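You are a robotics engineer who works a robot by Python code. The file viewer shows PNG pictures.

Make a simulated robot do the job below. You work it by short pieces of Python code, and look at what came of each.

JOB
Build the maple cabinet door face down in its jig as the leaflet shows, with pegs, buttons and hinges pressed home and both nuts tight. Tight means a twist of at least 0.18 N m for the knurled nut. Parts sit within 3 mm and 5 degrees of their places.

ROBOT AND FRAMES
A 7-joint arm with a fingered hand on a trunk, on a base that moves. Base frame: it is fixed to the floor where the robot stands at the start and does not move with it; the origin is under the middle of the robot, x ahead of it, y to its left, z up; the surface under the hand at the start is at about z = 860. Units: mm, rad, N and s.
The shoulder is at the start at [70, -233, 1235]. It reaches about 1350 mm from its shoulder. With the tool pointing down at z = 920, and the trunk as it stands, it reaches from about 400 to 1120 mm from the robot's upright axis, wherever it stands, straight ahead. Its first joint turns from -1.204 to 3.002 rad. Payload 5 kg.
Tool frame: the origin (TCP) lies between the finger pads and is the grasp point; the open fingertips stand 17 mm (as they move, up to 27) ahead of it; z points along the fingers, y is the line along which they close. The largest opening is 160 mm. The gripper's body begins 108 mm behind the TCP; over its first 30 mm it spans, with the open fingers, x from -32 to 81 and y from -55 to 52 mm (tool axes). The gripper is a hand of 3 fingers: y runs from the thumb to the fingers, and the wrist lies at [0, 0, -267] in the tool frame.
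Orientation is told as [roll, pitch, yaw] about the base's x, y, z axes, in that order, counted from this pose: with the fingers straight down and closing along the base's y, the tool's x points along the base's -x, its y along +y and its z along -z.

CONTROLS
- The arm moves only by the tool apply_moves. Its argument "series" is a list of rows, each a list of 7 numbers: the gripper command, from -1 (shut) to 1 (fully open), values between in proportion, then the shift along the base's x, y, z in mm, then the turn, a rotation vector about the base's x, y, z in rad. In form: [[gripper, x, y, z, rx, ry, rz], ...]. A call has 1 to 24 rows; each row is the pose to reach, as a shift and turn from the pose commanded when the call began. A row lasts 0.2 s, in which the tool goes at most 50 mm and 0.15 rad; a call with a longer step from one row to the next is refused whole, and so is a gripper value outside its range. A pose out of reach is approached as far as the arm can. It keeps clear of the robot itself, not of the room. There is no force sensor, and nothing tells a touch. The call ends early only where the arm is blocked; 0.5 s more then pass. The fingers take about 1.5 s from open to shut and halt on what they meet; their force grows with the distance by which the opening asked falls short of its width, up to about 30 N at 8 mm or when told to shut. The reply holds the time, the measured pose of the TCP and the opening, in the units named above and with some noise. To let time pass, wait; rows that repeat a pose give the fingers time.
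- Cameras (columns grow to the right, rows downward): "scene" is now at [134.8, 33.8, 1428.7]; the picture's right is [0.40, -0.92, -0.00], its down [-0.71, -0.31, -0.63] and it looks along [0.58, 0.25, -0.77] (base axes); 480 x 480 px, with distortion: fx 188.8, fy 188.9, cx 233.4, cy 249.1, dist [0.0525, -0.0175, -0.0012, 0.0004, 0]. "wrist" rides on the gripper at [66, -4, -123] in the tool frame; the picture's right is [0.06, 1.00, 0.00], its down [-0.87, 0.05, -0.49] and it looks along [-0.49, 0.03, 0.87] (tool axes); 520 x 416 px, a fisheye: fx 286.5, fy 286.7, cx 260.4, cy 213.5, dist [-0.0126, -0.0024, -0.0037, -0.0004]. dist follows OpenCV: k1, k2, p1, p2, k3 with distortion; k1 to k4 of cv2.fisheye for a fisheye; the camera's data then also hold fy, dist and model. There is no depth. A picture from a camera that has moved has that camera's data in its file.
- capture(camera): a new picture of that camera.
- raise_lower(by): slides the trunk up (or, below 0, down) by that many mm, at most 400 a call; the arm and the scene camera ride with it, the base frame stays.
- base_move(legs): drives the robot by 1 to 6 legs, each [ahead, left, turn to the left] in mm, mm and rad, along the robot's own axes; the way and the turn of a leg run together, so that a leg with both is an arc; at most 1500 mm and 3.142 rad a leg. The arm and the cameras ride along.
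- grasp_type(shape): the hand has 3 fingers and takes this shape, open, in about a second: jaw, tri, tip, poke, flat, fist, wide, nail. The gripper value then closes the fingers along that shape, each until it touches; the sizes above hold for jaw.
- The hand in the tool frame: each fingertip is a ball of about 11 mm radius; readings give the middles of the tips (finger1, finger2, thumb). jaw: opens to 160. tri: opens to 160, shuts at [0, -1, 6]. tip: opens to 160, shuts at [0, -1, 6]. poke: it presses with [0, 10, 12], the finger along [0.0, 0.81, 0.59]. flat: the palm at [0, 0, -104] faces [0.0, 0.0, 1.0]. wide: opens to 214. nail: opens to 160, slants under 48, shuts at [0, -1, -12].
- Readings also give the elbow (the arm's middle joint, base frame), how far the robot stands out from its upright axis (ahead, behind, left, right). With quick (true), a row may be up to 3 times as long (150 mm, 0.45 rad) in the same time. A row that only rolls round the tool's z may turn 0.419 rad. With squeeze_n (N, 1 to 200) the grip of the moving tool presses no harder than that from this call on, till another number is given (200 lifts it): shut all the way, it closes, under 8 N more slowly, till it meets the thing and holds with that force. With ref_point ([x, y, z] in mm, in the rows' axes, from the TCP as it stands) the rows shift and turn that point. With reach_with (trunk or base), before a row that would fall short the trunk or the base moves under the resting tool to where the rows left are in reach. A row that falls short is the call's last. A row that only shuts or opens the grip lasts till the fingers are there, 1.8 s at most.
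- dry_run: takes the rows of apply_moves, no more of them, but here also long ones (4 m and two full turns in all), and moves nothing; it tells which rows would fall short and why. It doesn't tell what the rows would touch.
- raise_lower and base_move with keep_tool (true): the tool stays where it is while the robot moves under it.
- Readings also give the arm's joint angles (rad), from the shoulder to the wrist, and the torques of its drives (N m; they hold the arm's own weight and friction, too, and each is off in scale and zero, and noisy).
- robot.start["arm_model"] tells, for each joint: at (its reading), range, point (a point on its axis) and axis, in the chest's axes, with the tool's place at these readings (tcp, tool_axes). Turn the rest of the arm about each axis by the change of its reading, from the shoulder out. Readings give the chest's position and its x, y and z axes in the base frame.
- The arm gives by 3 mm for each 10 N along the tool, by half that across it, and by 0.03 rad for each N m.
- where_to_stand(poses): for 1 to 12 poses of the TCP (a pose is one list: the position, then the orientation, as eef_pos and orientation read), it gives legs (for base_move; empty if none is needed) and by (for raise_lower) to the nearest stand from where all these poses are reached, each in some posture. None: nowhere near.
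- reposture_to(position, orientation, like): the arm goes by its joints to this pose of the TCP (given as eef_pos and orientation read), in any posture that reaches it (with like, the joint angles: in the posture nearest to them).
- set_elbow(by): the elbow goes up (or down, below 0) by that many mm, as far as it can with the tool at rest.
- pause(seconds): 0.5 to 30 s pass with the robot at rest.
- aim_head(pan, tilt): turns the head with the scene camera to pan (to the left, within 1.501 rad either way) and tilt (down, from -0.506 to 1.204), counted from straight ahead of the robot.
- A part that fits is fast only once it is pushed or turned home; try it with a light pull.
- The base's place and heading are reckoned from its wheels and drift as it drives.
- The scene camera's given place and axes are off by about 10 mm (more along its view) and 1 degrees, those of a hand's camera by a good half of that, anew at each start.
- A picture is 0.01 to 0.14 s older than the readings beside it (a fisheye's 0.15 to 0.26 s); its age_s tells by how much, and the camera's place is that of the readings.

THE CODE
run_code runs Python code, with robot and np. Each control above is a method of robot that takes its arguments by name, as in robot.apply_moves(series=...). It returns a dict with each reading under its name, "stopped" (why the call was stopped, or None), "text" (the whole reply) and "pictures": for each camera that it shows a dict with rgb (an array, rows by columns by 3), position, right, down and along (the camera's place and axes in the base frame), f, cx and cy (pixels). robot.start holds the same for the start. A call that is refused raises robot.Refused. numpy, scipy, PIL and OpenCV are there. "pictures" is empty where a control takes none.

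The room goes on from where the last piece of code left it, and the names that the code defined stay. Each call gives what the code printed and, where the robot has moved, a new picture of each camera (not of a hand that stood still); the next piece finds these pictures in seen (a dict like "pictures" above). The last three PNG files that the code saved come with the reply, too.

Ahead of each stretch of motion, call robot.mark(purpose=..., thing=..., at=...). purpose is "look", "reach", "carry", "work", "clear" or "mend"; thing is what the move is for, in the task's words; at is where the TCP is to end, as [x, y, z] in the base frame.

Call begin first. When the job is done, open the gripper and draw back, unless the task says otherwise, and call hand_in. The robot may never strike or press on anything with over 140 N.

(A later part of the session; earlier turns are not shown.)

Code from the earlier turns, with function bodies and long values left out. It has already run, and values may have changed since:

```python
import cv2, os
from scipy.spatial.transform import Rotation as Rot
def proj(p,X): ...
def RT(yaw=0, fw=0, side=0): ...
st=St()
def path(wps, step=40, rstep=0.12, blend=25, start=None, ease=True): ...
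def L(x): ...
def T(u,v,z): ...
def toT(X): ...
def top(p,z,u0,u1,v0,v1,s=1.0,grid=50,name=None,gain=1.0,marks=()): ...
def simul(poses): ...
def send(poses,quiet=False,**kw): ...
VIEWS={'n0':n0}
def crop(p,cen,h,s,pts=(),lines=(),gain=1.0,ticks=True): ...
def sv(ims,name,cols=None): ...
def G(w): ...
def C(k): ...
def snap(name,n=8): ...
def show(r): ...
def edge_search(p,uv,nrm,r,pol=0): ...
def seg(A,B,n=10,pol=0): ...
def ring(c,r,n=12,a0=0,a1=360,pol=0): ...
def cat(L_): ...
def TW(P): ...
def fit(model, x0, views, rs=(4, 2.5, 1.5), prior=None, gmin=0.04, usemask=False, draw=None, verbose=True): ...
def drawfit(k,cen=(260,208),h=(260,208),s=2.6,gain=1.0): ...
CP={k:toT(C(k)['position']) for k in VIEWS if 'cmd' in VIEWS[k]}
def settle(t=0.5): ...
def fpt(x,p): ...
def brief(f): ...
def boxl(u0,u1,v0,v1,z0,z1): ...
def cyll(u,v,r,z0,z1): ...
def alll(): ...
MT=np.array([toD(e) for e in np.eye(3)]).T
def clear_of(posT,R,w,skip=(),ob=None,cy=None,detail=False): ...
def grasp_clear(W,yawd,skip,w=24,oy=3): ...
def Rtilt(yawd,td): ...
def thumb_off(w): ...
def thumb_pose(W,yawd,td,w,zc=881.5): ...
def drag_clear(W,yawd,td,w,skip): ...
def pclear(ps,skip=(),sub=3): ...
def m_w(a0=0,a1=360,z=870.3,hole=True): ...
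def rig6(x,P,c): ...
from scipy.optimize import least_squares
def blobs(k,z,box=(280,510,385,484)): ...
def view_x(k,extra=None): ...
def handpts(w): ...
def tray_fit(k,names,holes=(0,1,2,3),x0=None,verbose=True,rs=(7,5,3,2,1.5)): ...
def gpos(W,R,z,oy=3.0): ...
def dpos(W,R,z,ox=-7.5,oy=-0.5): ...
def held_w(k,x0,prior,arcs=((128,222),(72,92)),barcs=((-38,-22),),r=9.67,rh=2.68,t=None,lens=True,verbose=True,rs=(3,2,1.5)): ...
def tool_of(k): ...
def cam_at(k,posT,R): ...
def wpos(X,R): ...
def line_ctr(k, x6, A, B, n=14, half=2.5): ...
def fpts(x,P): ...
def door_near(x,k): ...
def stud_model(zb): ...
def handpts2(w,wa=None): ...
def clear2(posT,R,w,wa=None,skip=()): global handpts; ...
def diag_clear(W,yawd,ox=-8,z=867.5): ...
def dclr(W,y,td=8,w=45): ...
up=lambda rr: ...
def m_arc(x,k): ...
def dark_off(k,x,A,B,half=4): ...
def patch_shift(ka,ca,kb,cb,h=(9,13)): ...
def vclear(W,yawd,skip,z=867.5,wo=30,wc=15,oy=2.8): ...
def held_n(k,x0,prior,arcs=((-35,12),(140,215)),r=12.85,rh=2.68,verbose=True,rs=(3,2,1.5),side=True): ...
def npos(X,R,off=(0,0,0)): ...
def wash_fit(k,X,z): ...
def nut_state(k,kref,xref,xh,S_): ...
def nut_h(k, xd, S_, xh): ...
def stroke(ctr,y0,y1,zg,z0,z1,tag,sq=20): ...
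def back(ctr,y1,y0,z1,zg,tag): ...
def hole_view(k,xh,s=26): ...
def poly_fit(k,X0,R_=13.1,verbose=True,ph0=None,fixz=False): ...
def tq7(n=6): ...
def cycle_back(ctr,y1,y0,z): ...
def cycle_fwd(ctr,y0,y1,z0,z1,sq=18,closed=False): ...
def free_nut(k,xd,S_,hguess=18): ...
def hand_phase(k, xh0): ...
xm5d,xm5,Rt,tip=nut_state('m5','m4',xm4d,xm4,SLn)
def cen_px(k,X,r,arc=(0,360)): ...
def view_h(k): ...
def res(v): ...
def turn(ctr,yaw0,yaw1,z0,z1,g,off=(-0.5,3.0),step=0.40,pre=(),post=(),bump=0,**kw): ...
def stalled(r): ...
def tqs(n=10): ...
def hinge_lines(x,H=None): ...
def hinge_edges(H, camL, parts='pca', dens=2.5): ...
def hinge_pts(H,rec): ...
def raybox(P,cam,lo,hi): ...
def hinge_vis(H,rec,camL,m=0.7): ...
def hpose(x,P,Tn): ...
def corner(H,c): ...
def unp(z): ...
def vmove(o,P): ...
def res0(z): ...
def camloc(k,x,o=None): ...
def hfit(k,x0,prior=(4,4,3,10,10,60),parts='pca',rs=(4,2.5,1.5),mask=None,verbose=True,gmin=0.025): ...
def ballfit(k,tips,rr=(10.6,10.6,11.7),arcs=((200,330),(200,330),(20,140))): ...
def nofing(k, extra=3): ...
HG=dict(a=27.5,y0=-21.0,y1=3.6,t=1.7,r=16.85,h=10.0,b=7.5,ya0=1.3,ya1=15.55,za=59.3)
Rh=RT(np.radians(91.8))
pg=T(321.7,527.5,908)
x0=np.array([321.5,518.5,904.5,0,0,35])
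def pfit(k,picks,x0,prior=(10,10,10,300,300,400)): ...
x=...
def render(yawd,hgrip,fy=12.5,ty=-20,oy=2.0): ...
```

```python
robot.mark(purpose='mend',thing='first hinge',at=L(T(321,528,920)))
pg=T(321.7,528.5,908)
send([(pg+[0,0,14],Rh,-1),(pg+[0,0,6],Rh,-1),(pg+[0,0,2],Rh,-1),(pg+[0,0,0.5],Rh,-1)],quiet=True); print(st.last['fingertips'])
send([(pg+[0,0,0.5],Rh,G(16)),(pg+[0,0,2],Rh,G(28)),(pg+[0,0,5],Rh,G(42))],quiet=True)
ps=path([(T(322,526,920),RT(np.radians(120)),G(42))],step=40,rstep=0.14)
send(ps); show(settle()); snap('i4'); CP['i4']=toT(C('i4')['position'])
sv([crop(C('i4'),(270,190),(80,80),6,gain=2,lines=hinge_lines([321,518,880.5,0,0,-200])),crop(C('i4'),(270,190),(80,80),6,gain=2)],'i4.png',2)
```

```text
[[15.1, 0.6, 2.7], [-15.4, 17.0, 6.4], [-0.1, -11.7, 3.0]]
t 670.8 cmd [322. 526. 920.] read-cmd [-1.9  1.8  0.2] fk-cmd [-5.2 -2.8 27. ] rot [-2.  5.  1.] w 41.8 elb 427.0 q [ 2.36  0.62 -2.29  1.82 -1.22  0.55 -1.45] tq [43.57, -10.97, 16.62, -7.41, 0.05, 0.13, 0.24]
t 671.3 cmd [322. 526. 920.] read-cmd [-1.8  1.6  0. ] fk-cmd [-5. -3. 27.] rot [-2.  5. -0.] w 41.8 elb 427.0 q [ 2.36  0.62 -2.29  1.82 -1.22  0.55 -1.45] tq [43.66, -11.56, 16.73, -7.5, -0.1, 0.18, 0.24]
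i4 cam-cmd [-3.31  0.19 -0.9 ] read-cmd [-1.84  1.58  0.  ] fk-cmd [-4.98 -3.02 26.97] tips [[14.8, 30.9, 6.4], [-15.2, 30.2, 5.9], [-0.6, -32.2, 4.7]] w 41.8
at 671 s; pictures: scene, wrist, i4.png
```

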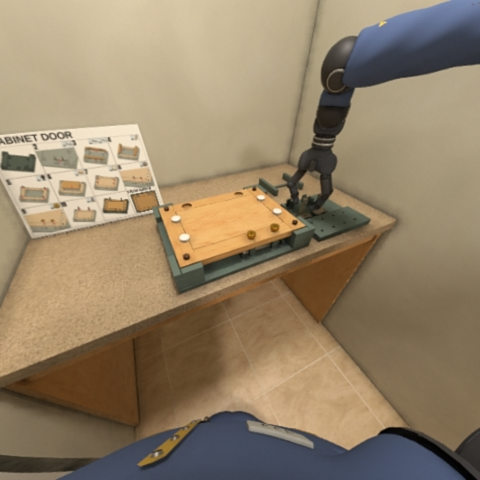

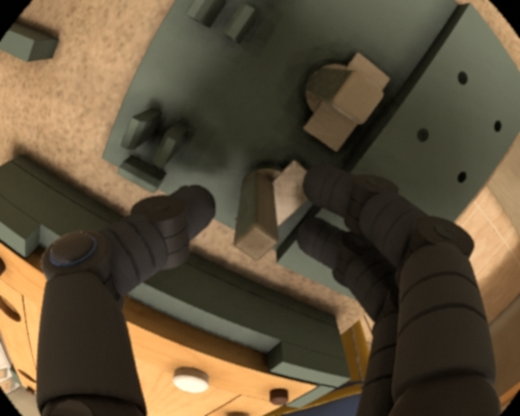

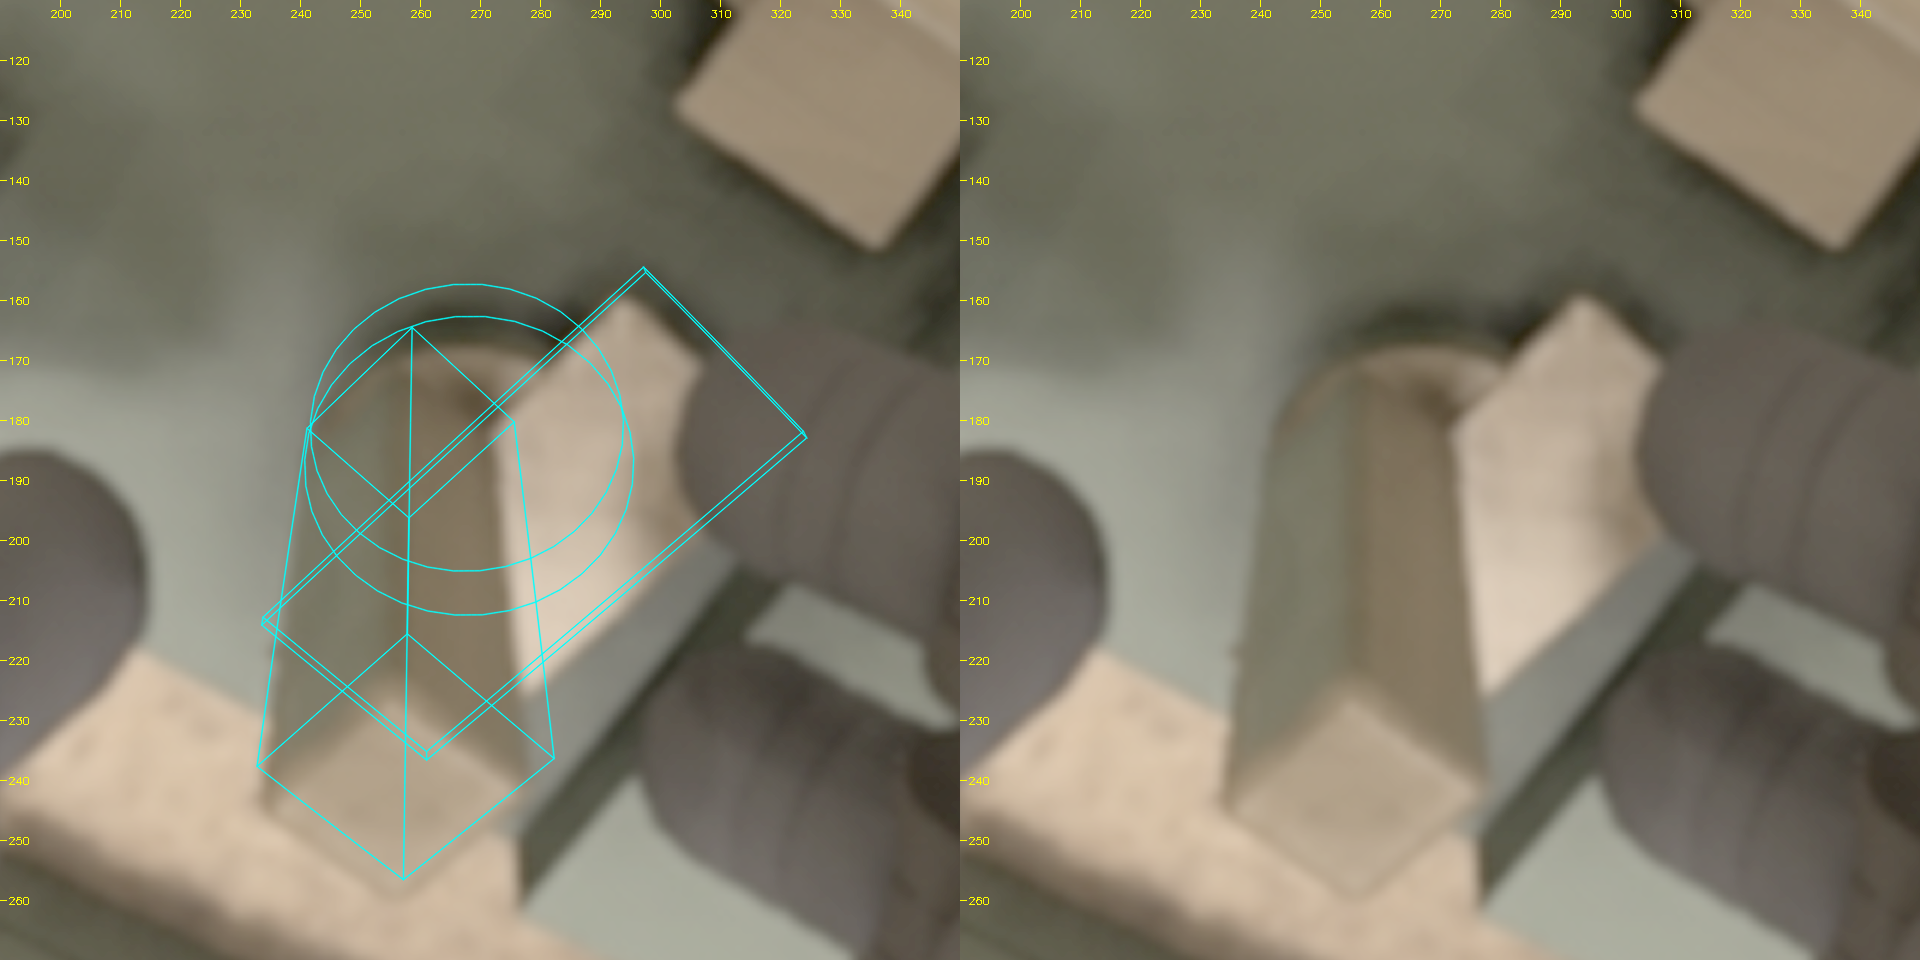

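```python
def hinge_rec(H,cl,parts='pca',dens=2.0,cb=False):
    rec=[]
    def add(kind,n,t0=.1,t1=.9,**kw):
        for t in np.linspace(t0,t1,n): rec.append((kind,t,kw))
    if 'p' in parts:
        add('pn',int(50/dens),.04,.96); add('pf',int(50/dens),.04,.96); add('pe',int(22/dens),s=1); add('pe',int(22/dens),s=-1)
    if 'a' in parts:
        cs=[(1,'ya0'),(1,'ya1'),(-1,'ya1'),(-1,'ya0')]; rr=H['rr']
        fv=[cl[0]>H['b'],cl[1]>H['ya1'],cl[0]<-H['b'],cl[1]<H['ya0']]
        for i,c in enumerate(cs):
            if fv[i]!=fv[i-1]: add('av',int(50/dens),.06,.97,c=c)
            if not fv[i]: add('at',6,0,1,c=c,c2=cs[(i+1)%4])
    if 'c' in parts:
        for a in np.radians(np.arange(0,360,5)):
            d=np.array([np.cos(a),np.sin(a)]); facing=(cl[:2]-d*H['r'])@d
            if cb and facing>8: rec.append(('cb',a,{}))
            if facing<-3 or facing>12: rec.append(('ct',a,{}))
    P,_=hinge_P(H,rec,cl); nm=np.array([q[0] for q in rec]); isarm=np.array([n[0]=='a' for n in nm]); ispl=np.array([n[0]=='p' for n in nm]); m=0.3
    oc=raybox(P,cl,(-H['b']-m,H['ya0']-m,-H['t']+0.1),(H['b']+m,H['ya1']+m,H['za']+m))&~isarm
    oc|=raybox(P,cl,(-H['a']-.6,H['y0']-.6,-H['t']),(H['a']+.6,H['y1']+.6,0))&~isarm&~ispl
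    return [q for q,o in zip(rec,oc) if not o]
def hinge_P(H,rec,cl):
    P=[];Tn=[]; rr=H['rr']; ac=np.array([0,(H['ya0']+H['ya1'])/2,H['za']/2])
    sk=lambda c,z: np.array([c[0]*(H['b']-rr),H[c[1]]+(rr if c[1]=='ya0' else -rr),z])
    for kind,t,kw in rec:
        if kind in('pn','pf'): P.append([(2*t-1)*H['a'],H['y0'] if kind=='pn' else H['y1'],-0.3]); Tn.append([1,0,0])
        elif kind=='pe': P.append([kw['s']*H['a'],H['y0']+t*(H['y1']-H['y0']),-0.3]); Tn.append([0,1,0])
        elif kind in('av','at'):
            A,B=(sk(kw['c'],0),sk(kw['c'],H['za']-rr)) if kind=='av' else (sk(kw['c'],H['za']-rr),sk(kw['c2'],H['za']-rr))
            X=A+(B-A)*t; d=(B-A)/np.linalg.norm(B-A); n=np.cross(d,cl-X); n/=np.linalg.norm(n); o=X-ac; o[2]=0 if kind=='av' else 6
            P.append(X+rr*n*np.sign(n@o)); Tn.append(d)
        else: P.append([H['r']*np.cos(t),H['r']*np.sin(t),-H['t']-(H['h'] if kind=='cb' else 0)]); Tn.append([-np.sin(t),np.cos(t),0])
    return np.array(P,float),np.array(Tn,float)
HG.update(rr=1.8,b=7.6,ya0=1.0,ya1=15.7,za=59.8)
def hfit(k,x0,prior=(4,4,3,10,10,60),parts='pca',rs=(4,2.5,1.5),mask=None,verbose=True,gmin=0.02,cb=False):
    cl=camloc(k,x0); rec=hinge_rec(HG,cl,parts,cb=cb); P0,T0=hinge_P(HG,rec,cl)
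    if mask is not None:
        uv=proj(C(k),TW(hpose(x0,P0,T0)[0])); keep=mask(uv,rec); P0=P0[keep];T0=T0[keep]
    def m(x,kk):
        P,Tn=hpose(x,P0,T0); return P,Tn,np.zeros(len(P))
    return fit(m,x0,[k],rs=rs,prior=prior,gmin=gmin,verbose=verbose)
xa4=hfit('i4',[318.5,516.5,880.5,0,0,-210],prior=(4,4,2,3,3,60),mask=nofing('i4'),rs=(5,3,2,1.5)); im1=drawfit('i4',(270,205),(70,70),6,gain=2)
xb4=hfit('i4',[390.6,518.9,880.5,0,0,15],prior=(4,4,2,3,3,60)); im2=drawfit('i4',(345,100),(70,70),6,gain=2)
sv([im1,im2],'i4.png',2)
```

```text
fit [ 317.43  516.69  879.45    5.12   -0.85 -158.25] sd [0.1  0.08 0.22 1.38 1.85 5.15] n 96 med px 0.16
fit [390.71 520.08 881.32   1.83  -2.98  20.36] sd [0.04 0.06 0.17 1.01 1.02 1.91] n 123 med px 0.17
at 671 s; pictures: i4.png
```

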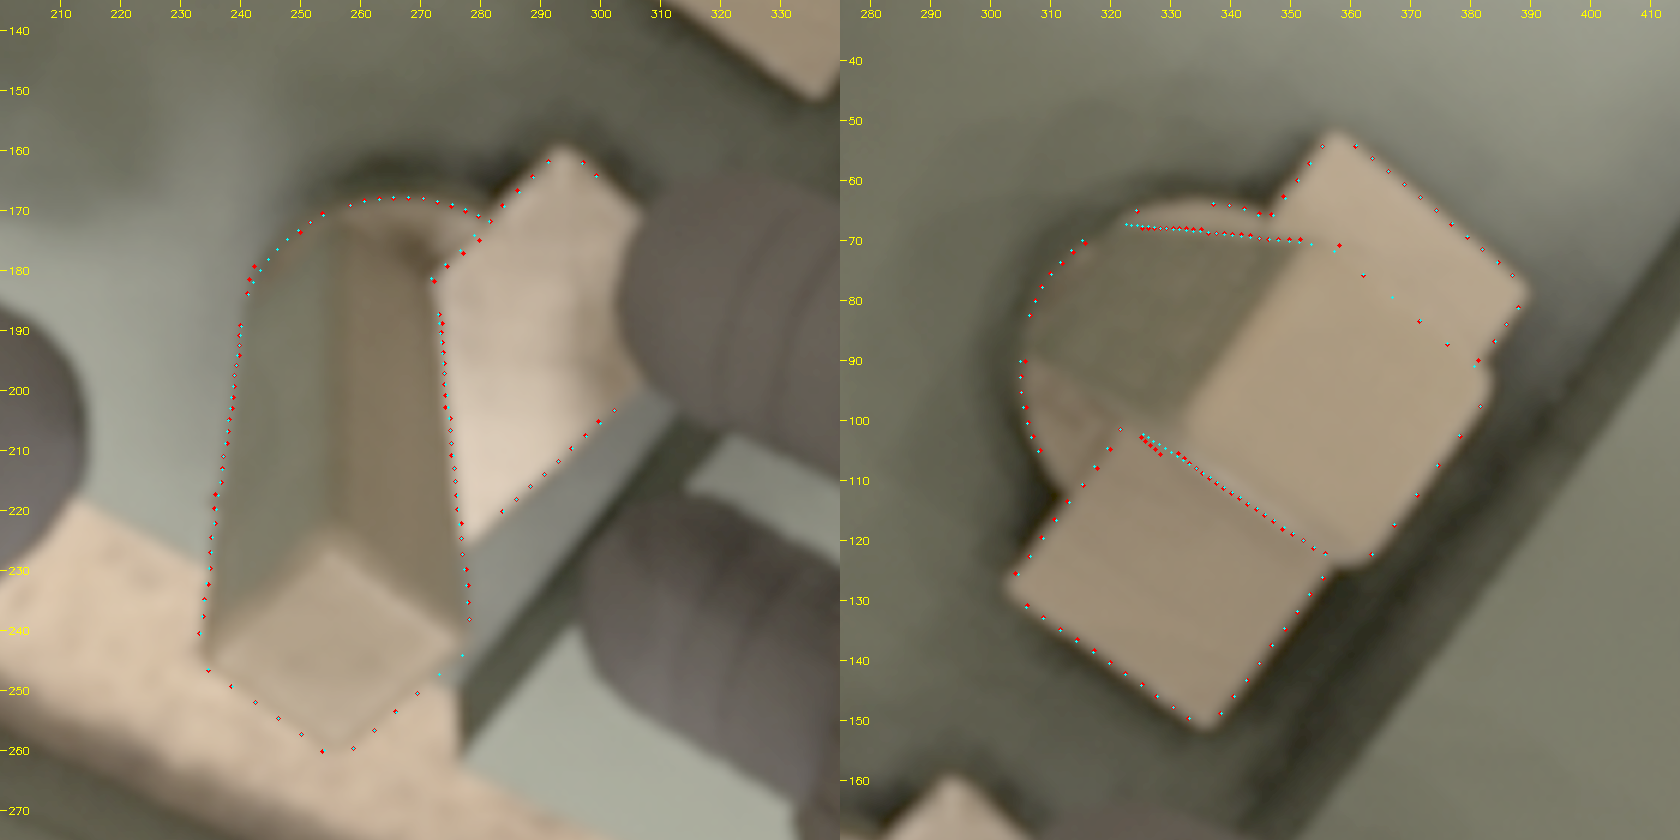

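```python
HK2=['a','y0','y1','t','r','b','ya0','ya1','za','rr']
OBS=[('i1',[321.6,517.2,881,0,0,24]),('i1',[390.6,518.3,881,0,0,15]),('i2',[321.7,517.9,880.7,0,0,44]),('i2',[390.8,519.2,880.5,0,0,15]),('i4',xa4),('i4',xb4),('b5',[392.2,518.9,880,0,0,15]),('e10',[321.5,516.1,878.5,0,0,30]),('e10',[390.6,517.1,878.5,0,0,15]),('q18',[389.5,519.3,877.7,0,0,15]),('h12',[319.8,518.4,879.6,0,0,25]),('d10',[321.3,517.3,878.5,0,0,25])]
XO=[]
for k,x0 in OBS: XO.append(hfit(k,np.array(x0,float),prior=(3,3,2,4,4,30),mask=nofing(k) if k in('i1','i2','i4') else None,rs=(3,2,1.5),verbose=False))
def refine(OBS,XO,its=2):
    global HG
    for it in range(its):
        dat=[]
        for (k,_),x in zip(OBS,XO):
            cl=camloc(k,x); rec=hinge_rec(HG,cl); p=C(k); P,Tn=hpose(x,*hinge_P(HG,rec,cl)); uv=proj(p,TW(P)); t=proj(p,TW(P+.5*Tn))-uv; t/=np.linalg.norm(t,axis=1)[:,None]; n=np.c_[-t[:,1],t[:,0]]
            m,g=edge_search(p,uv,n,1.3,np.zeros(len(uv))); ok=(g>.02)&(uv[:,1]>3)&(uv[:,1]<412)&(uv[:,0]>3)
            if k[0] in'ij': ok&=nofing(k)(uv,rec)
            dat.append((p,cl,[q for q,o in zip(rec,ok) if o],m[ok],n[ok]))
        h0=np.array([HG[q] for q in HK2]); X0=np.array(XO); Xp=X0.copy(); Xp[:,3:5]=0; Xp[:,2]=880
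        def res(z):
            H=dict(HG); H.update(zip(HK2,z[:10])); X=z[10:].reshape(-1,6); o=[]
            for (p,cl,rec,m,n),x in zip(dat,X): o.append(((proj(p,TW(hpose(x,*hinge_P(H,rec,cl))[0]))-m)*n).sum(1)/.5)
            return np.r_[np.concatenate(o),(z[:10]-h0)/np.array([1,1,1,.3,.5,.5,1,1,1,.5]),3*((X-Xp)/[5,5,1.5,4,4,50]).ravel()]
        z=least_squares(res,np.r_[h0,X0.ravel()],loss='soft_l1',x_scale='jac',max_nfev=8).x
        HG.update(zip(HK2,[float(v) for v in z[:10]])); XO=list(z[10:].reshape(-1,6))
    print({k:round(v,2) for k,v in HG.items()}); print(np.array(XO).round(1)); return XO
XO=refine(OBS,XO)
print(ballfit('i4',np.array(VIEWS['i4']['read']['fingertips']),arcs=((240,370),(240,370),(-10,120))))
```

```text
{'a': 27.58, 'y0': -20.95, 'y1': 3.71, 't': 1.78, 'r': 16.84, 'h': 10.0, 'b': 7.82, 'ya0': 0.99, 'ya1': 15.76, 'za': 59.91, 'rr': 2.26}
[[ 321.7  517.3  881.8    2.6   -0.7   36.8]
 [ 390.6  518.1  881.4    1.5    0.4   14.6]
 [ 321.7  517.9  880.6    0.9   -0.4   50.5]
 [ 390.9  519.   880.8    4.5    0.9   13.6]
 [ 317.4  516.6  879.5    1.9    0.3 -157.6]
 [ 390.8  519.9  880.8    2.    -0.7   20.8]
 [ 392.3  519.1  880.1   -3.3   -0.4   16.9]
 [ 321.4  516.1  878.8    0.6   -0.1   37.9]
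 [ 390.8  517.8  878.1    0.3   -0.4   18.6]
 [ 389.9  519.2  878.5   -0.4    1.    18.9]
 [ 319.4  518.1  876.9    0.9    4.3   29.2]
 [ 321.2  516.2  878.8    0.4   -2.1   45.6]]
[[ 14.45  31.31   6.4 ]
 [-14.85  29.56   5.9 ]
 [ -0.4  -32.71   4.7 ]]
at 671 s; pictures: none, as the robot has not moved
```

```python
def hgrasp(x,yawd,h=32,td=2.0,off=(-0.3,4.2)):
    R=Rtilt(yawd,td); c=hpose(x,np.array([[0,8.38,h]]),np.zeros((1,3)))[0][0]
    return c-MT@R@np.array([off[0],off[1],5.6]),R
x=XO[4].copy(); x[3:5]=0
pg,Rg=hgrasp(x,126.0); print(pg)
robot.mark(purpose='reach',thing='first hinge',at=L(T(*pg)))
send([(T(*(pg+[0.4,0.2,0.3])),Rg,G(30)),(T(*pg),Rg,G(24))],squeeze_n=15,quiet=True); show(settle()); snap('i5'); CP['i5']=toT(C('i5')['position'])
x5=hfit('i5',x,prior=(3,3,1.5,3,3,30),mask=nofing('i5'),rs=(4,2.5,1.5)); im1=drawfit('i5',(270,205),(70,70),6,gain=2)
P0t,Rt=tool_of('i5'); print('arm centre in tool',Rt.T@(hpose(x5,np.array([[0,8.38,32.]]),np.zeros((1,3)))[0][0]-P0t))
print(ballfit('i5',np.array(VIEWS['i5']['read']['fingertips']),arcs=((240,370),(240,370),(-10,120))))
sv([im1],'i5.png',1)
```

```text
[316.4  528.6  916.99]
t 673.3 cmd [316.4  528.6  916.99] read-cmd [-3.   0.7 -0.3] fk-cmd [-4.2 -2.2 26.8] rot [ 2. -1.  2.] w 23.9 elb 416.0 q [ 2.36  0.58 -2.31  1.81 -1.22  0.55 -1.55] tq [44.98, -9.99, 16.4, -7.49, -0.15, 0.18, 0.18]
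i5 cam-cmd [-3.43  1.69  0.97] read-cmd [-2.95  0.72 -0.29] fk-cmd [-4.23 -2.17 26.83] tips [[14.5, 22.8, 6.3], [-15.0, 22.0, 5.9], [-0.6, -23.7, 4.3]] w 23.9
fit [ 317.57  516.14  879.94    0.58    0.46 -145.28] sd [0.12 0.1  0.3  1.74 1.57 5.31] n 58 med px 0.09
arm centre in tool [-0.52  4.61  5.2 ]
[[ 14.95  22.86   6.3 ]
 [-14.93  23.48   5.9 ]
 [ -0.19 -23.88   4.3 ]]
at 673 s; pictures: scene, wrist, i5.png
```

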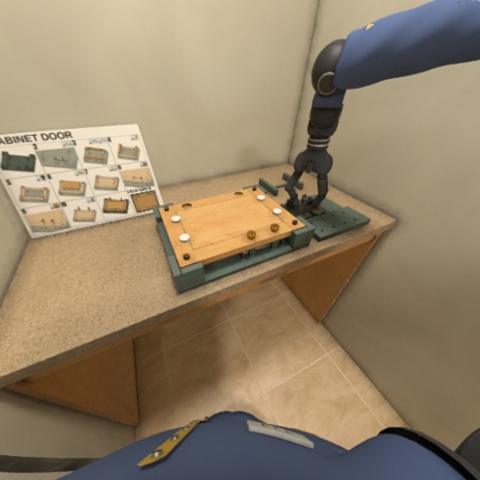

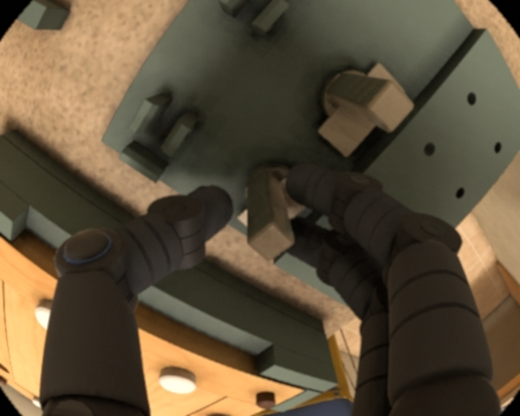

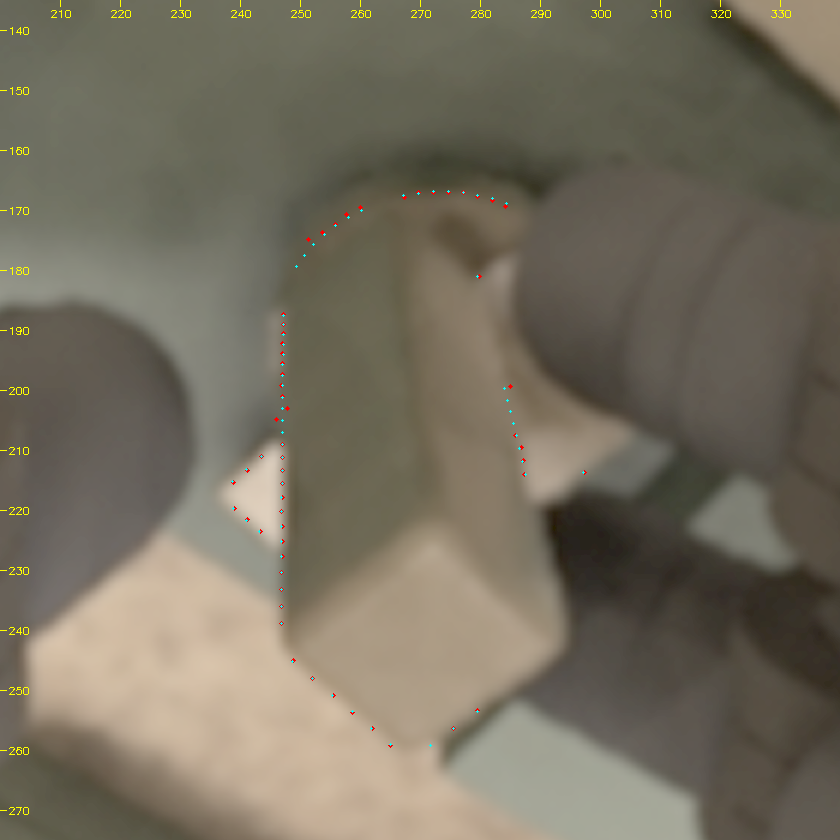

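```python
pg2=pg-0.7*np.array([0.81,0.59,0])
send([(T(*pg2),Rg,G(16)),(T(*pg2),Rg,-1)],squeeze_n=15); print(st.last['fingertips'])
f=np.array(st.last['fingertips'])
if abs(f[0,1]-f[1,1])<5:
    robot.mark(purpose='carry',thing='first hinge',at=L(T(-77,675,972)))
    send([(T(*pg2)+[0,0,d],Rg,-1) for d in (5,14,22)],squeeze_n=15)
show(settle()); snap('i6'); CP['i6']=toT(C('i6')['position'])
x0=x5.copy(); x0[2]+=toT(st.p)[2]-pg[2]
x6=hfit('i6',x0,prior=(3,3,1.5,40,40,60),mask=nofing('i6',1),rs=(5,3,2,1.5)); sv([drawfit('i6',(270,205),(70,70),6,gain=2),crop(C('i6'),(270,205),(70,70),6,gain=2,lines=hinge_lines(x6))],'i6.png',2)
```

```text
t 674.8 cmd [315.84 528.19 916.99] read-cmd [-2.1  0.5  1.2] fk-cmd [-5.  -3.  26.5] rot [ 2. -1.  2.] w 14.1 elb 417.0 q [ 2.36  0.58 -2.3   1.82 -1.22  0.55 -1.54] tq [45.13, -10.68, 16.43, -7.96, -0.23, 0.27, 0.15]
[[14.7, 14.7, 5.2], [-14.7, 13.8, 5.1], [0.3, -13.5, 2.1]]
t 675.8 cmd [315.84 528.19 938.99] read-cmd [-2.3  0.8 -0.1] fk-cmd [-4.9 -2.4 27.1] rot [ 2. -1.  2.] w 11.8 elb 411.0 q [ 2.38  0.58 -2.3   1.8  -1.25  0.58 -1.56] tq [45.04, -10.87, 16.05, -8.3, -0.24, 0.23, 0.09]
t 676.3 cmd [315.84 528.19 938.99] read-cmd [-2.2  0.8 -0.2] fk-cmd [-4.9 -2.4 27.1] rot [ 2. -1.  2.] w 11.8 elb 411.0 q [ 2.38  0.58 -2.3   1.8  -1.25  0.58 -1.56] tq [45.23, -10.59, 16.54, -8.08, -0.17, 0.14, 0.18]
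i6 cam-cmd [-3.41  0.53  0.78] read-cmd [-2.2   0.75 -0.19] fk-cmd [-4.89 -2.42 27.11] tips [[15.2, 14.2, 5.2], [-14.7, 13.8, 5.1], [-0.1, -14.0, 2.9]] w 11.8
fit [ 317.98  515.57  900.17  -74.23   17.06 -166.44] sd [ 0.2   0.32  1.25  5.14  8.06 18.65] n 25 med px 0.33
at 676 s; pictures: scene, wrist, i6.png
```

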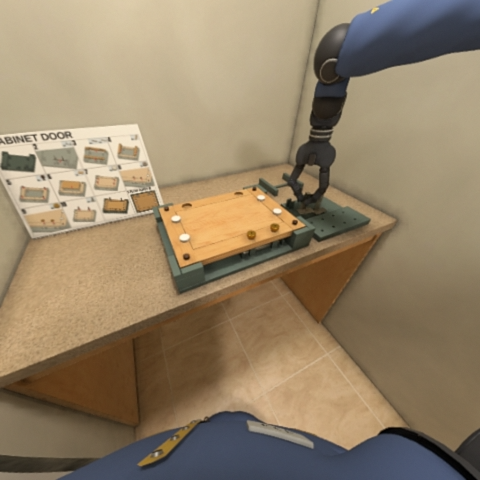

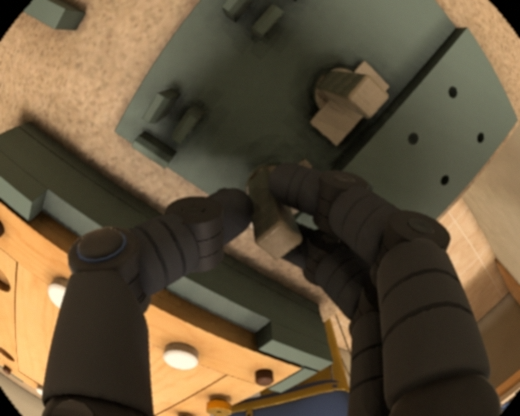

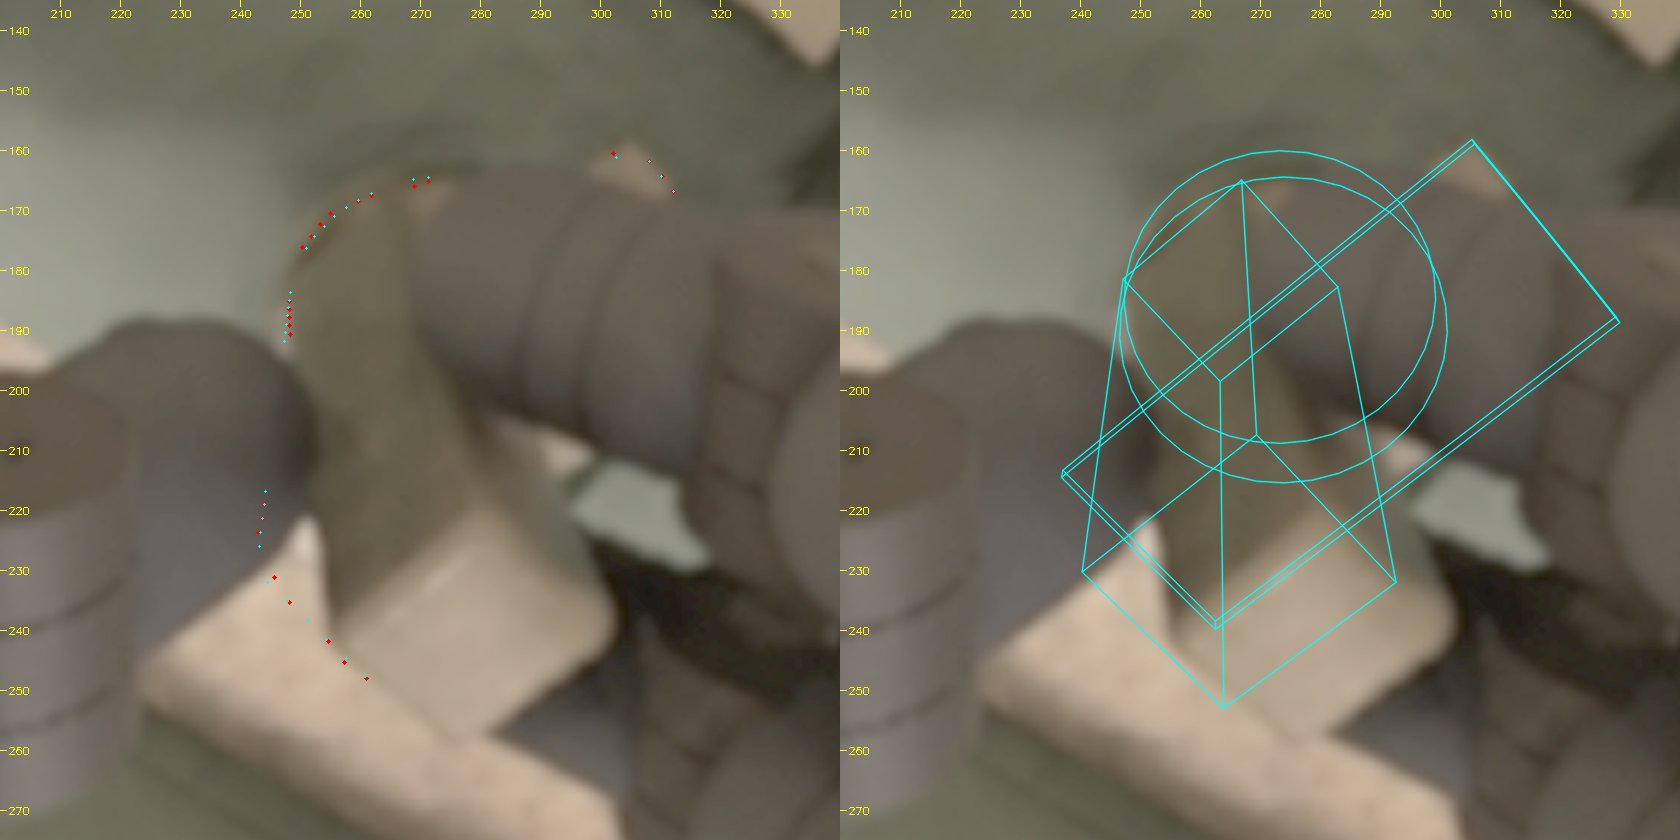

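```python
def hidden(k,PW,extra=0.8):
    P0t,Rt=tool_of(k); f=np.array(VIEWS[k]['read']['fingertips'])+[-0.2,-0.2,0]; cam=toT(C(k)['position']); hid=np.zeros(len(PW),bool)
    d=PW-cam; Ld=np.linalg.norm(d,axis=1); d=d/Ld[:,None]
    for c,r_,d1,d2 in zip(f,(10.6,10.6,11.7),((0,16,-21),(0,16,-21),(0,-12,-24)),((0,36,-62),(0,36,-62),(0,-42,-62))):
        B=[(c+np.array(d1)*t,r_+1.6*t) for t in np.linspace(0,1,6)]+[(c+np.array(d1)*(1-t)+np.array(d2)*t,r_+1.6+3*t) for t in np.linspace(0,1,5)]
        for b,rr in B:
            o=P0t+Rt@b-cam; s=d@o; hid|=(np.linalg.norm(o-d*s[:,None],axis=1)<rr+extra)&(s-rr*0.6<Ld)
    return hid
def hfit(k,x0,prior=(4,4,3,10,10,60),parts='pca',rs=(4,2.5,1.5),verbose=True,gmin=0.015,cb=False,extra=0.8,skip=()):
    cl=camloc(k,x0); rec=[q for q in hinge_rec(HG,cl,parts,cb=cb,dens=1.2) if q[0] not in skip]; P0,T0=hinge_P(HG,rec,cl)
    keep=~hidden(k,hpose(x0,P0,T0)[0],extra); P0=P0[keep];T0=T0[keep]
    def m(x,kk):
        P,Tn=hpose(x,P0,T0); return P,Tn,np.zeros(len(P))
    return fit(m,x0,[k],rs=rs,prior=prior,gmin=gmin,verbose=verbose)
x0=np.array([317.5,516.3,902,42,32,-150.])
x6=hfit('i6',x0,prior=(3,3,1.0,40,40,60),rs=(3,2,1.5)); x6=hfit('i6',np.r_[x6[:2],902,x6[3:]],prior=(3,3,1.0,40,40,60),rs=(1.5,1.2))
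sv([drawfit('i6',(275,205),(60,60),7,gain=2),crop(C('i6'),(275,205),(60,60),7,gain=2,lines=hinge_lines(x6))],'i6.png',2)
def inhand(k,x):
    P0t,Rt=tool_of(k); return Rt.T@(np.array(x[:3])-P0t), Rt.T@Rot.from_rotvec(np.array(x[3:])*1e-3).as_matrix()
def fromhand(P0t,Rt,ih): return np.r_[P0t+Rt@ih[0],Rot.from_matrix(Rt@ih[1]).as_rotvec()*1e3]
ih=inhand('i6',x6); print(ih[0], inhand('i5',x5)[0])
```

```text
fit [ 318.44  516.63  902.91   40.33   31.98 -153.54] sd [0.11 0.13 0.32 2.83 2.34 6.98] n 57 med px 0.15
fit [ 318.42  516.62  902.87   40.47   32.08 -152.71] sd [0.1  0.13 0.32 2.82 2.31 6.86] n 58 med px 0.13
[-4.71  9.61 36.47] [-6.38  9.47 37.4 ]
at 676 s; pictures: i6.png
```

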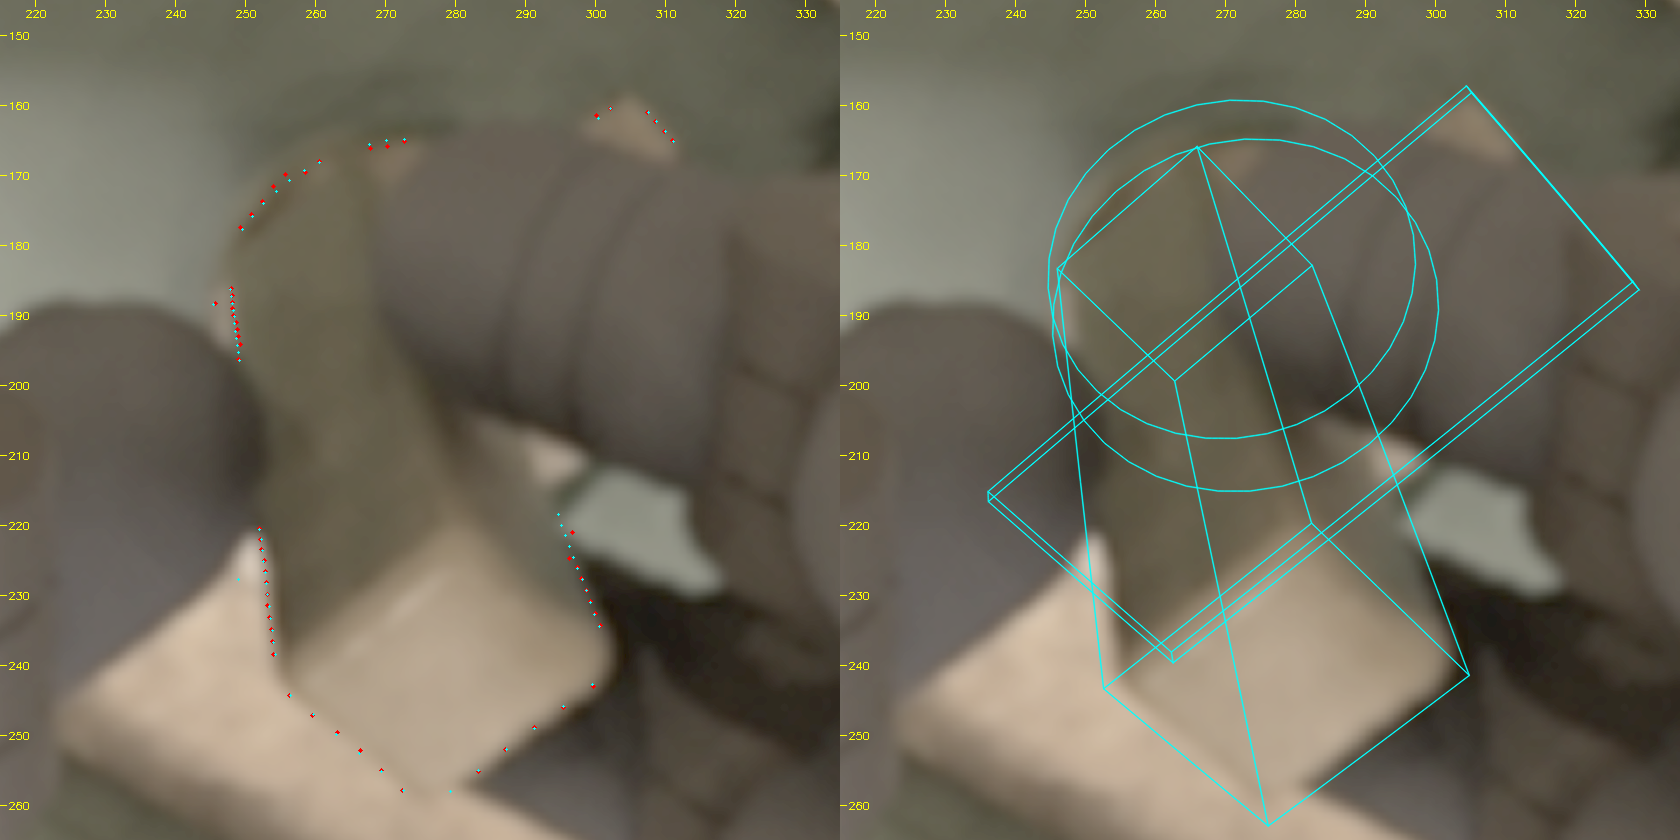

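```python
def hand_for(xt,ih):
    Rt=Rot.from_rotvec(np.array(xt[3:])*1e-3).as_matrix()@ih[1].T
    return np.array(xt[:3])-Rt@ih[0], MT.T@Rt
HL=fpt(xm5d,np.array([-99.8,122.5,0])); HR=fpt(xm5d,np.array([99.8,122.5,0])); print(HL,HR)
ph,Rc=hand_for(np.r_[HL+[0,0,40],0,0,16],ih); print(ph)
p0=toT(st.p)
ps=path([(T(p0[0]-6,p0[1]+3,1003),st.R,-1),(T(230,565,1018),None,-1),(T(ph[0]+40,ph[1]-12,1018),Rc,-1),(T(*ph),Rc,-1)],step=36,blend=25)
print(len(ps),simul(ps))
send(ps,squeeze_n=15); show(settle()); snap('i7'); CP['i7']=toT(C('i7')['position'])
x0=fromhand(*tool_of('i7'),ih)
x7=hfit('i7',x0,prior=(3,3,0.7,40,40,60),rs=(3,2,1.5)); print(inhand('i7',x7)[0])
sv([drawfit('i7',(275,190),(70,70),6,gain=1.5),crop(C('i7'),(275,190),(70,70),6,gain=1.5,lines=[TW(ring(HL,17.35,40)[0])])],'i7.png',2)
```

```text
[-75.27 664.75 932.78] [124.31 668.02 933.07]
[ -81.03  677.06 1008.28]
15 (array([ 2.33, -0.05, -2.04,  1.46, -1.28,  0.83, -1.39]), np.float64(409.97829028193786), np.float64(0.00276548359551995))
t 679.8 cmd [ -81.03  677.06 1008.28] read-cmd [-4.4  1.1 -0.7] fk-cmd [-3.7 -4.1 24.3] rot [-2.  5.  1.] w 11.7 elb 119.0 q [ 2.35 -0.06 -2.08  1.48 -1.22  0.85 -1.35] tq [46.27, 13.72, 12.74, -10.79, -0.26, 0.17, 0.22]
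t 680.3 cmd [ -81.03  677.06 1008.28] read-cmd [-4.4  1.1 -0.7] fk-cmd [-3.3 -4.3 24.5] rot [-1.  7.  2.] w 11.7 elb 117.0 q [ 2.35 -0.05 -2.08  1.48 -1.22  0.85 -1.35] tq [46.76, 14.21, 12.41, -11.11, -0.27, 0.15, 0.26]
i7 cam-cmd [-6.38  1.5  -1.31] read-cmd [-4.4   1.14 -0.68] fk-cmd [-3.26 -4.28 24.53] tips [[15.2, 14.2, 5.2], [-14.7, 13.8, 5.1], [-0.1, -14.0, 2.9]] w 11.7
fit [-75.72 665.21 973.04   7.03  14.47  37.42] sd [0.09 0.14 0.3  2.77 2.49 6.13] n 56 med px 0.23
[-4.69  8.99 36.16]
at 680 s; pictures: scene, wrist, i7.png
```

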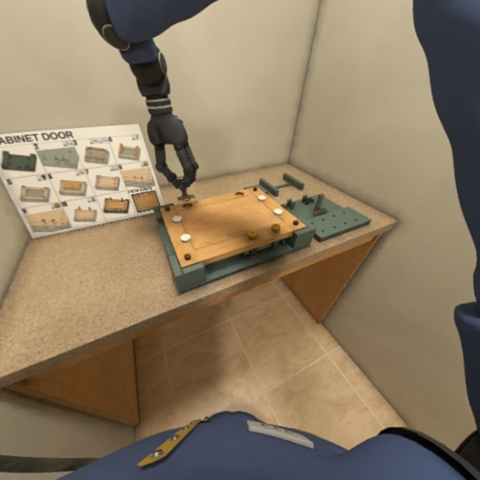

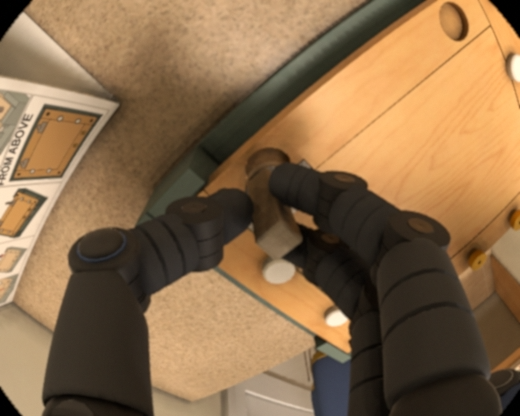

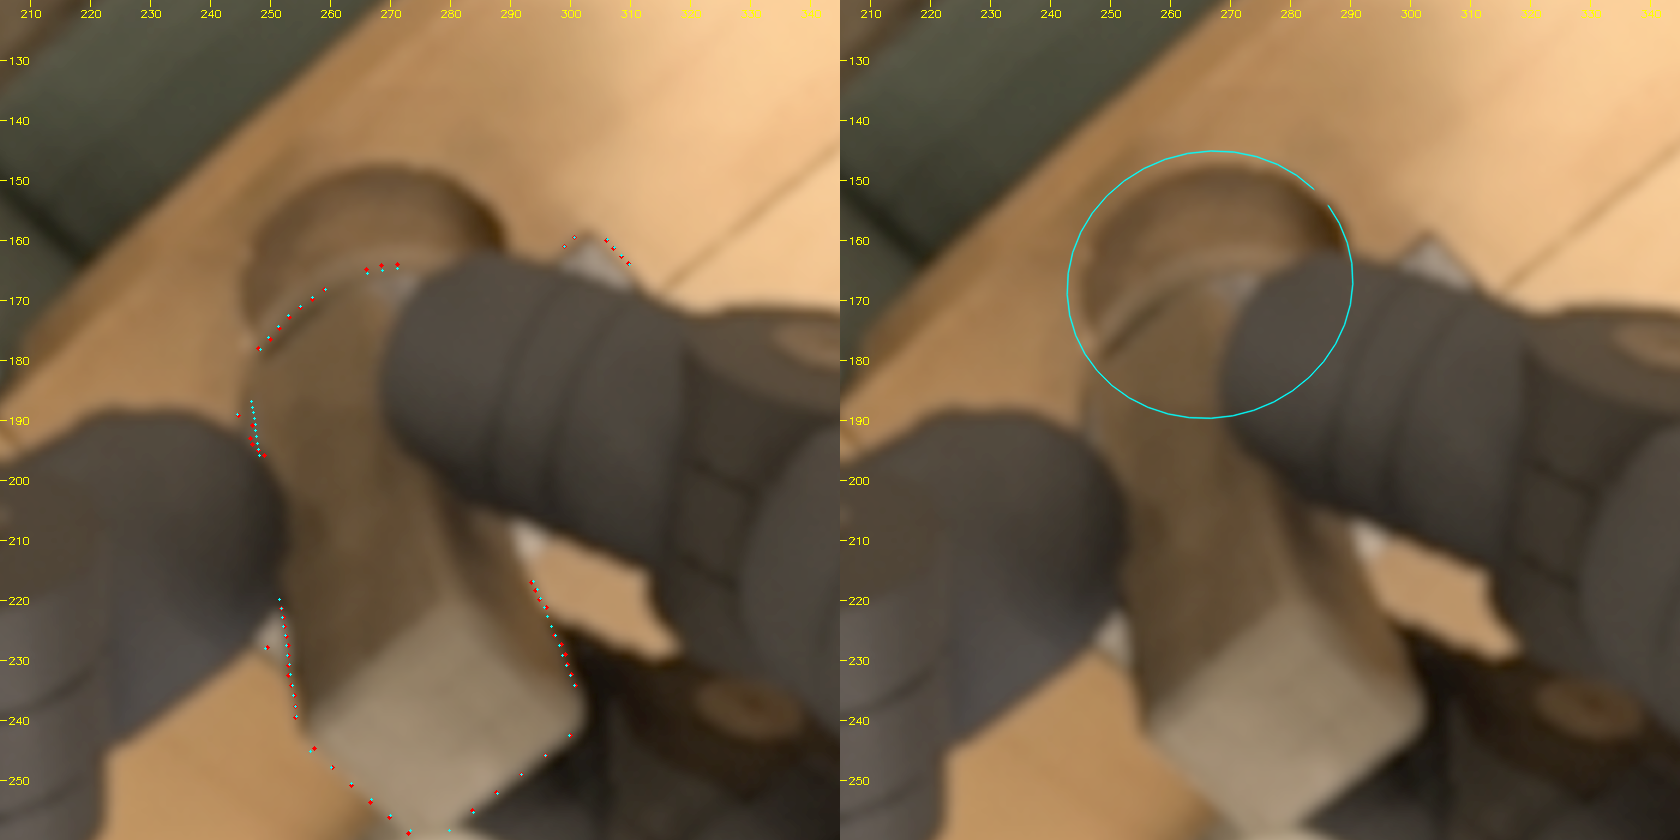

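```python
def door_model(k,x0,a0,a1,which=-1,other=True,ext=()):
    def S_(x):
        L_=[ring((which*99.8,122.5,0),x[6],30,a0,a1),seg((-135,145.47,0),(135,145.47,0),40),seg((-140,100.4+x[7],0),(140,100.4+x[7],0),40)]
        if other: L_.append(ring((-which*99.8,122.5,0),x[6],24))
        return cat(L_+list(ext))
    P,Tn,pol=S_(x0); keep=~hidden(k,hpose(x0,P,Tn)[0],4)
    def m(x,kk):
        P,Tn,pol=S_(x); P,Tn=hpose(x,P[keep],Tn[keep]); return P,Tn,pol[keep]
    return m
im=top(C('i7'),933,-190,200,560,710,s=4,grid=20,gain=1.0)
sv([im,crop(C('i7'),(455,40),(60,40),7.5)],'i7t.png',1)
```

```text
at 680 s; pictures: i7t.png
```

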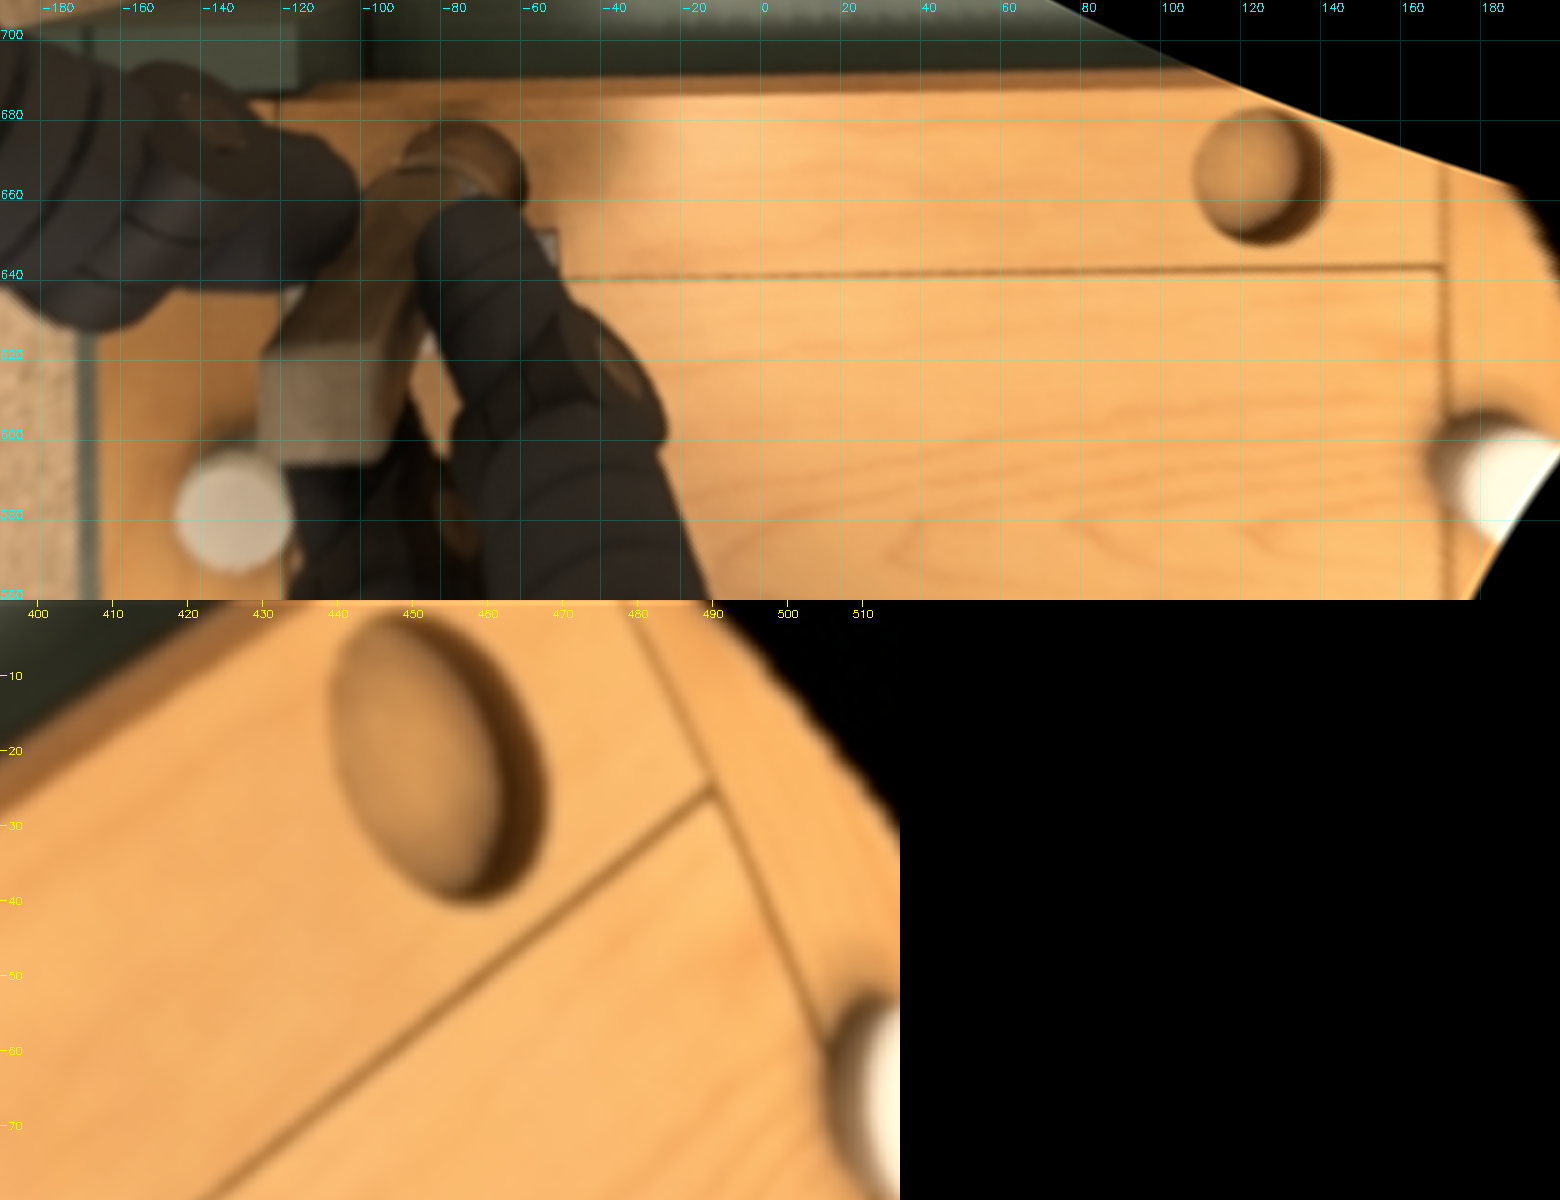

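```python
def dfit(k,x0,which=-1,a0=-5,a1=165,other=True,rs=(4,2.5,1.5),prior=(4,4,3,6,6,10),verbose=True,xr=(-135,135)):
    L_=[ring((which*99.8,122.5,0),17.35,40,a0,a1),seg((xr[0],145.2,0),(xr[1],145.2,0),50)]
    if other: L_.append(ring((-which*99.8,122.5,0),17.35,24))
    P,Tn,pol=cat(L_); keep=~hidden(k,hpose(x0,P,Tn)[0],4); P=P[keep];Tn=Tn[keep]
    def m(x,kk):
        A,B=hpose(x,P,Tn); return A,B,np.zeros(len(A))
    return fit(m,x0,[k],rs=rs,prior=prior,gmin=0.02,verbose=verbose)
xd7=dfit('i7',np.array([26.8,541.8,933,0,0,16.]),rs=(2.5,1.5)); print(fpt(xd7,np.array([-99.8,122.5,0])),fpt(xd7,np.array([99.8,122.5,0])))
im1=drawfit('i7',(330,105),(150,105),4.5,gain=1.2); im2=drawfit('i7',(268,165),(35,35),13.5,gain=1.5)
sv([im1,im2],'i7.png',2)
def holefit(k,c0,a0,a1,fixz=True,r=17.35,rs=(2.5,1.5,1.2)):
    def m(x,kk): return ring(x,r,30,a0,a1)
    return fit(m,c0,[k],rs=rs,prior=(3,3,0.02 if fixz else 5),gmin=0.02)
holefit('i7',[-75.3,662.7,933],-3,160); holefit('i7',[-75.3,662.7,933],-3,160,fixz=False)
```

```text
fit [ 26.91 541.58 931.19  14.36  -9.24  17.33] sd [0.12 0.13 1.4  9.42 6.47 1.77] n 102 med px 0.2
[-75.01 662.33 932.01] [124.56 665.77 933.87]
fit [-75.12 662.77 933.  ] sd [0.08 0.07 0.02] n 28 med px 0.12
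fit [-75.64 661.66 928.98] sd [0.24 0.45 1.66] n 30 med px 0.1
at 680 s; pictures: none, as the robot has not moved
```

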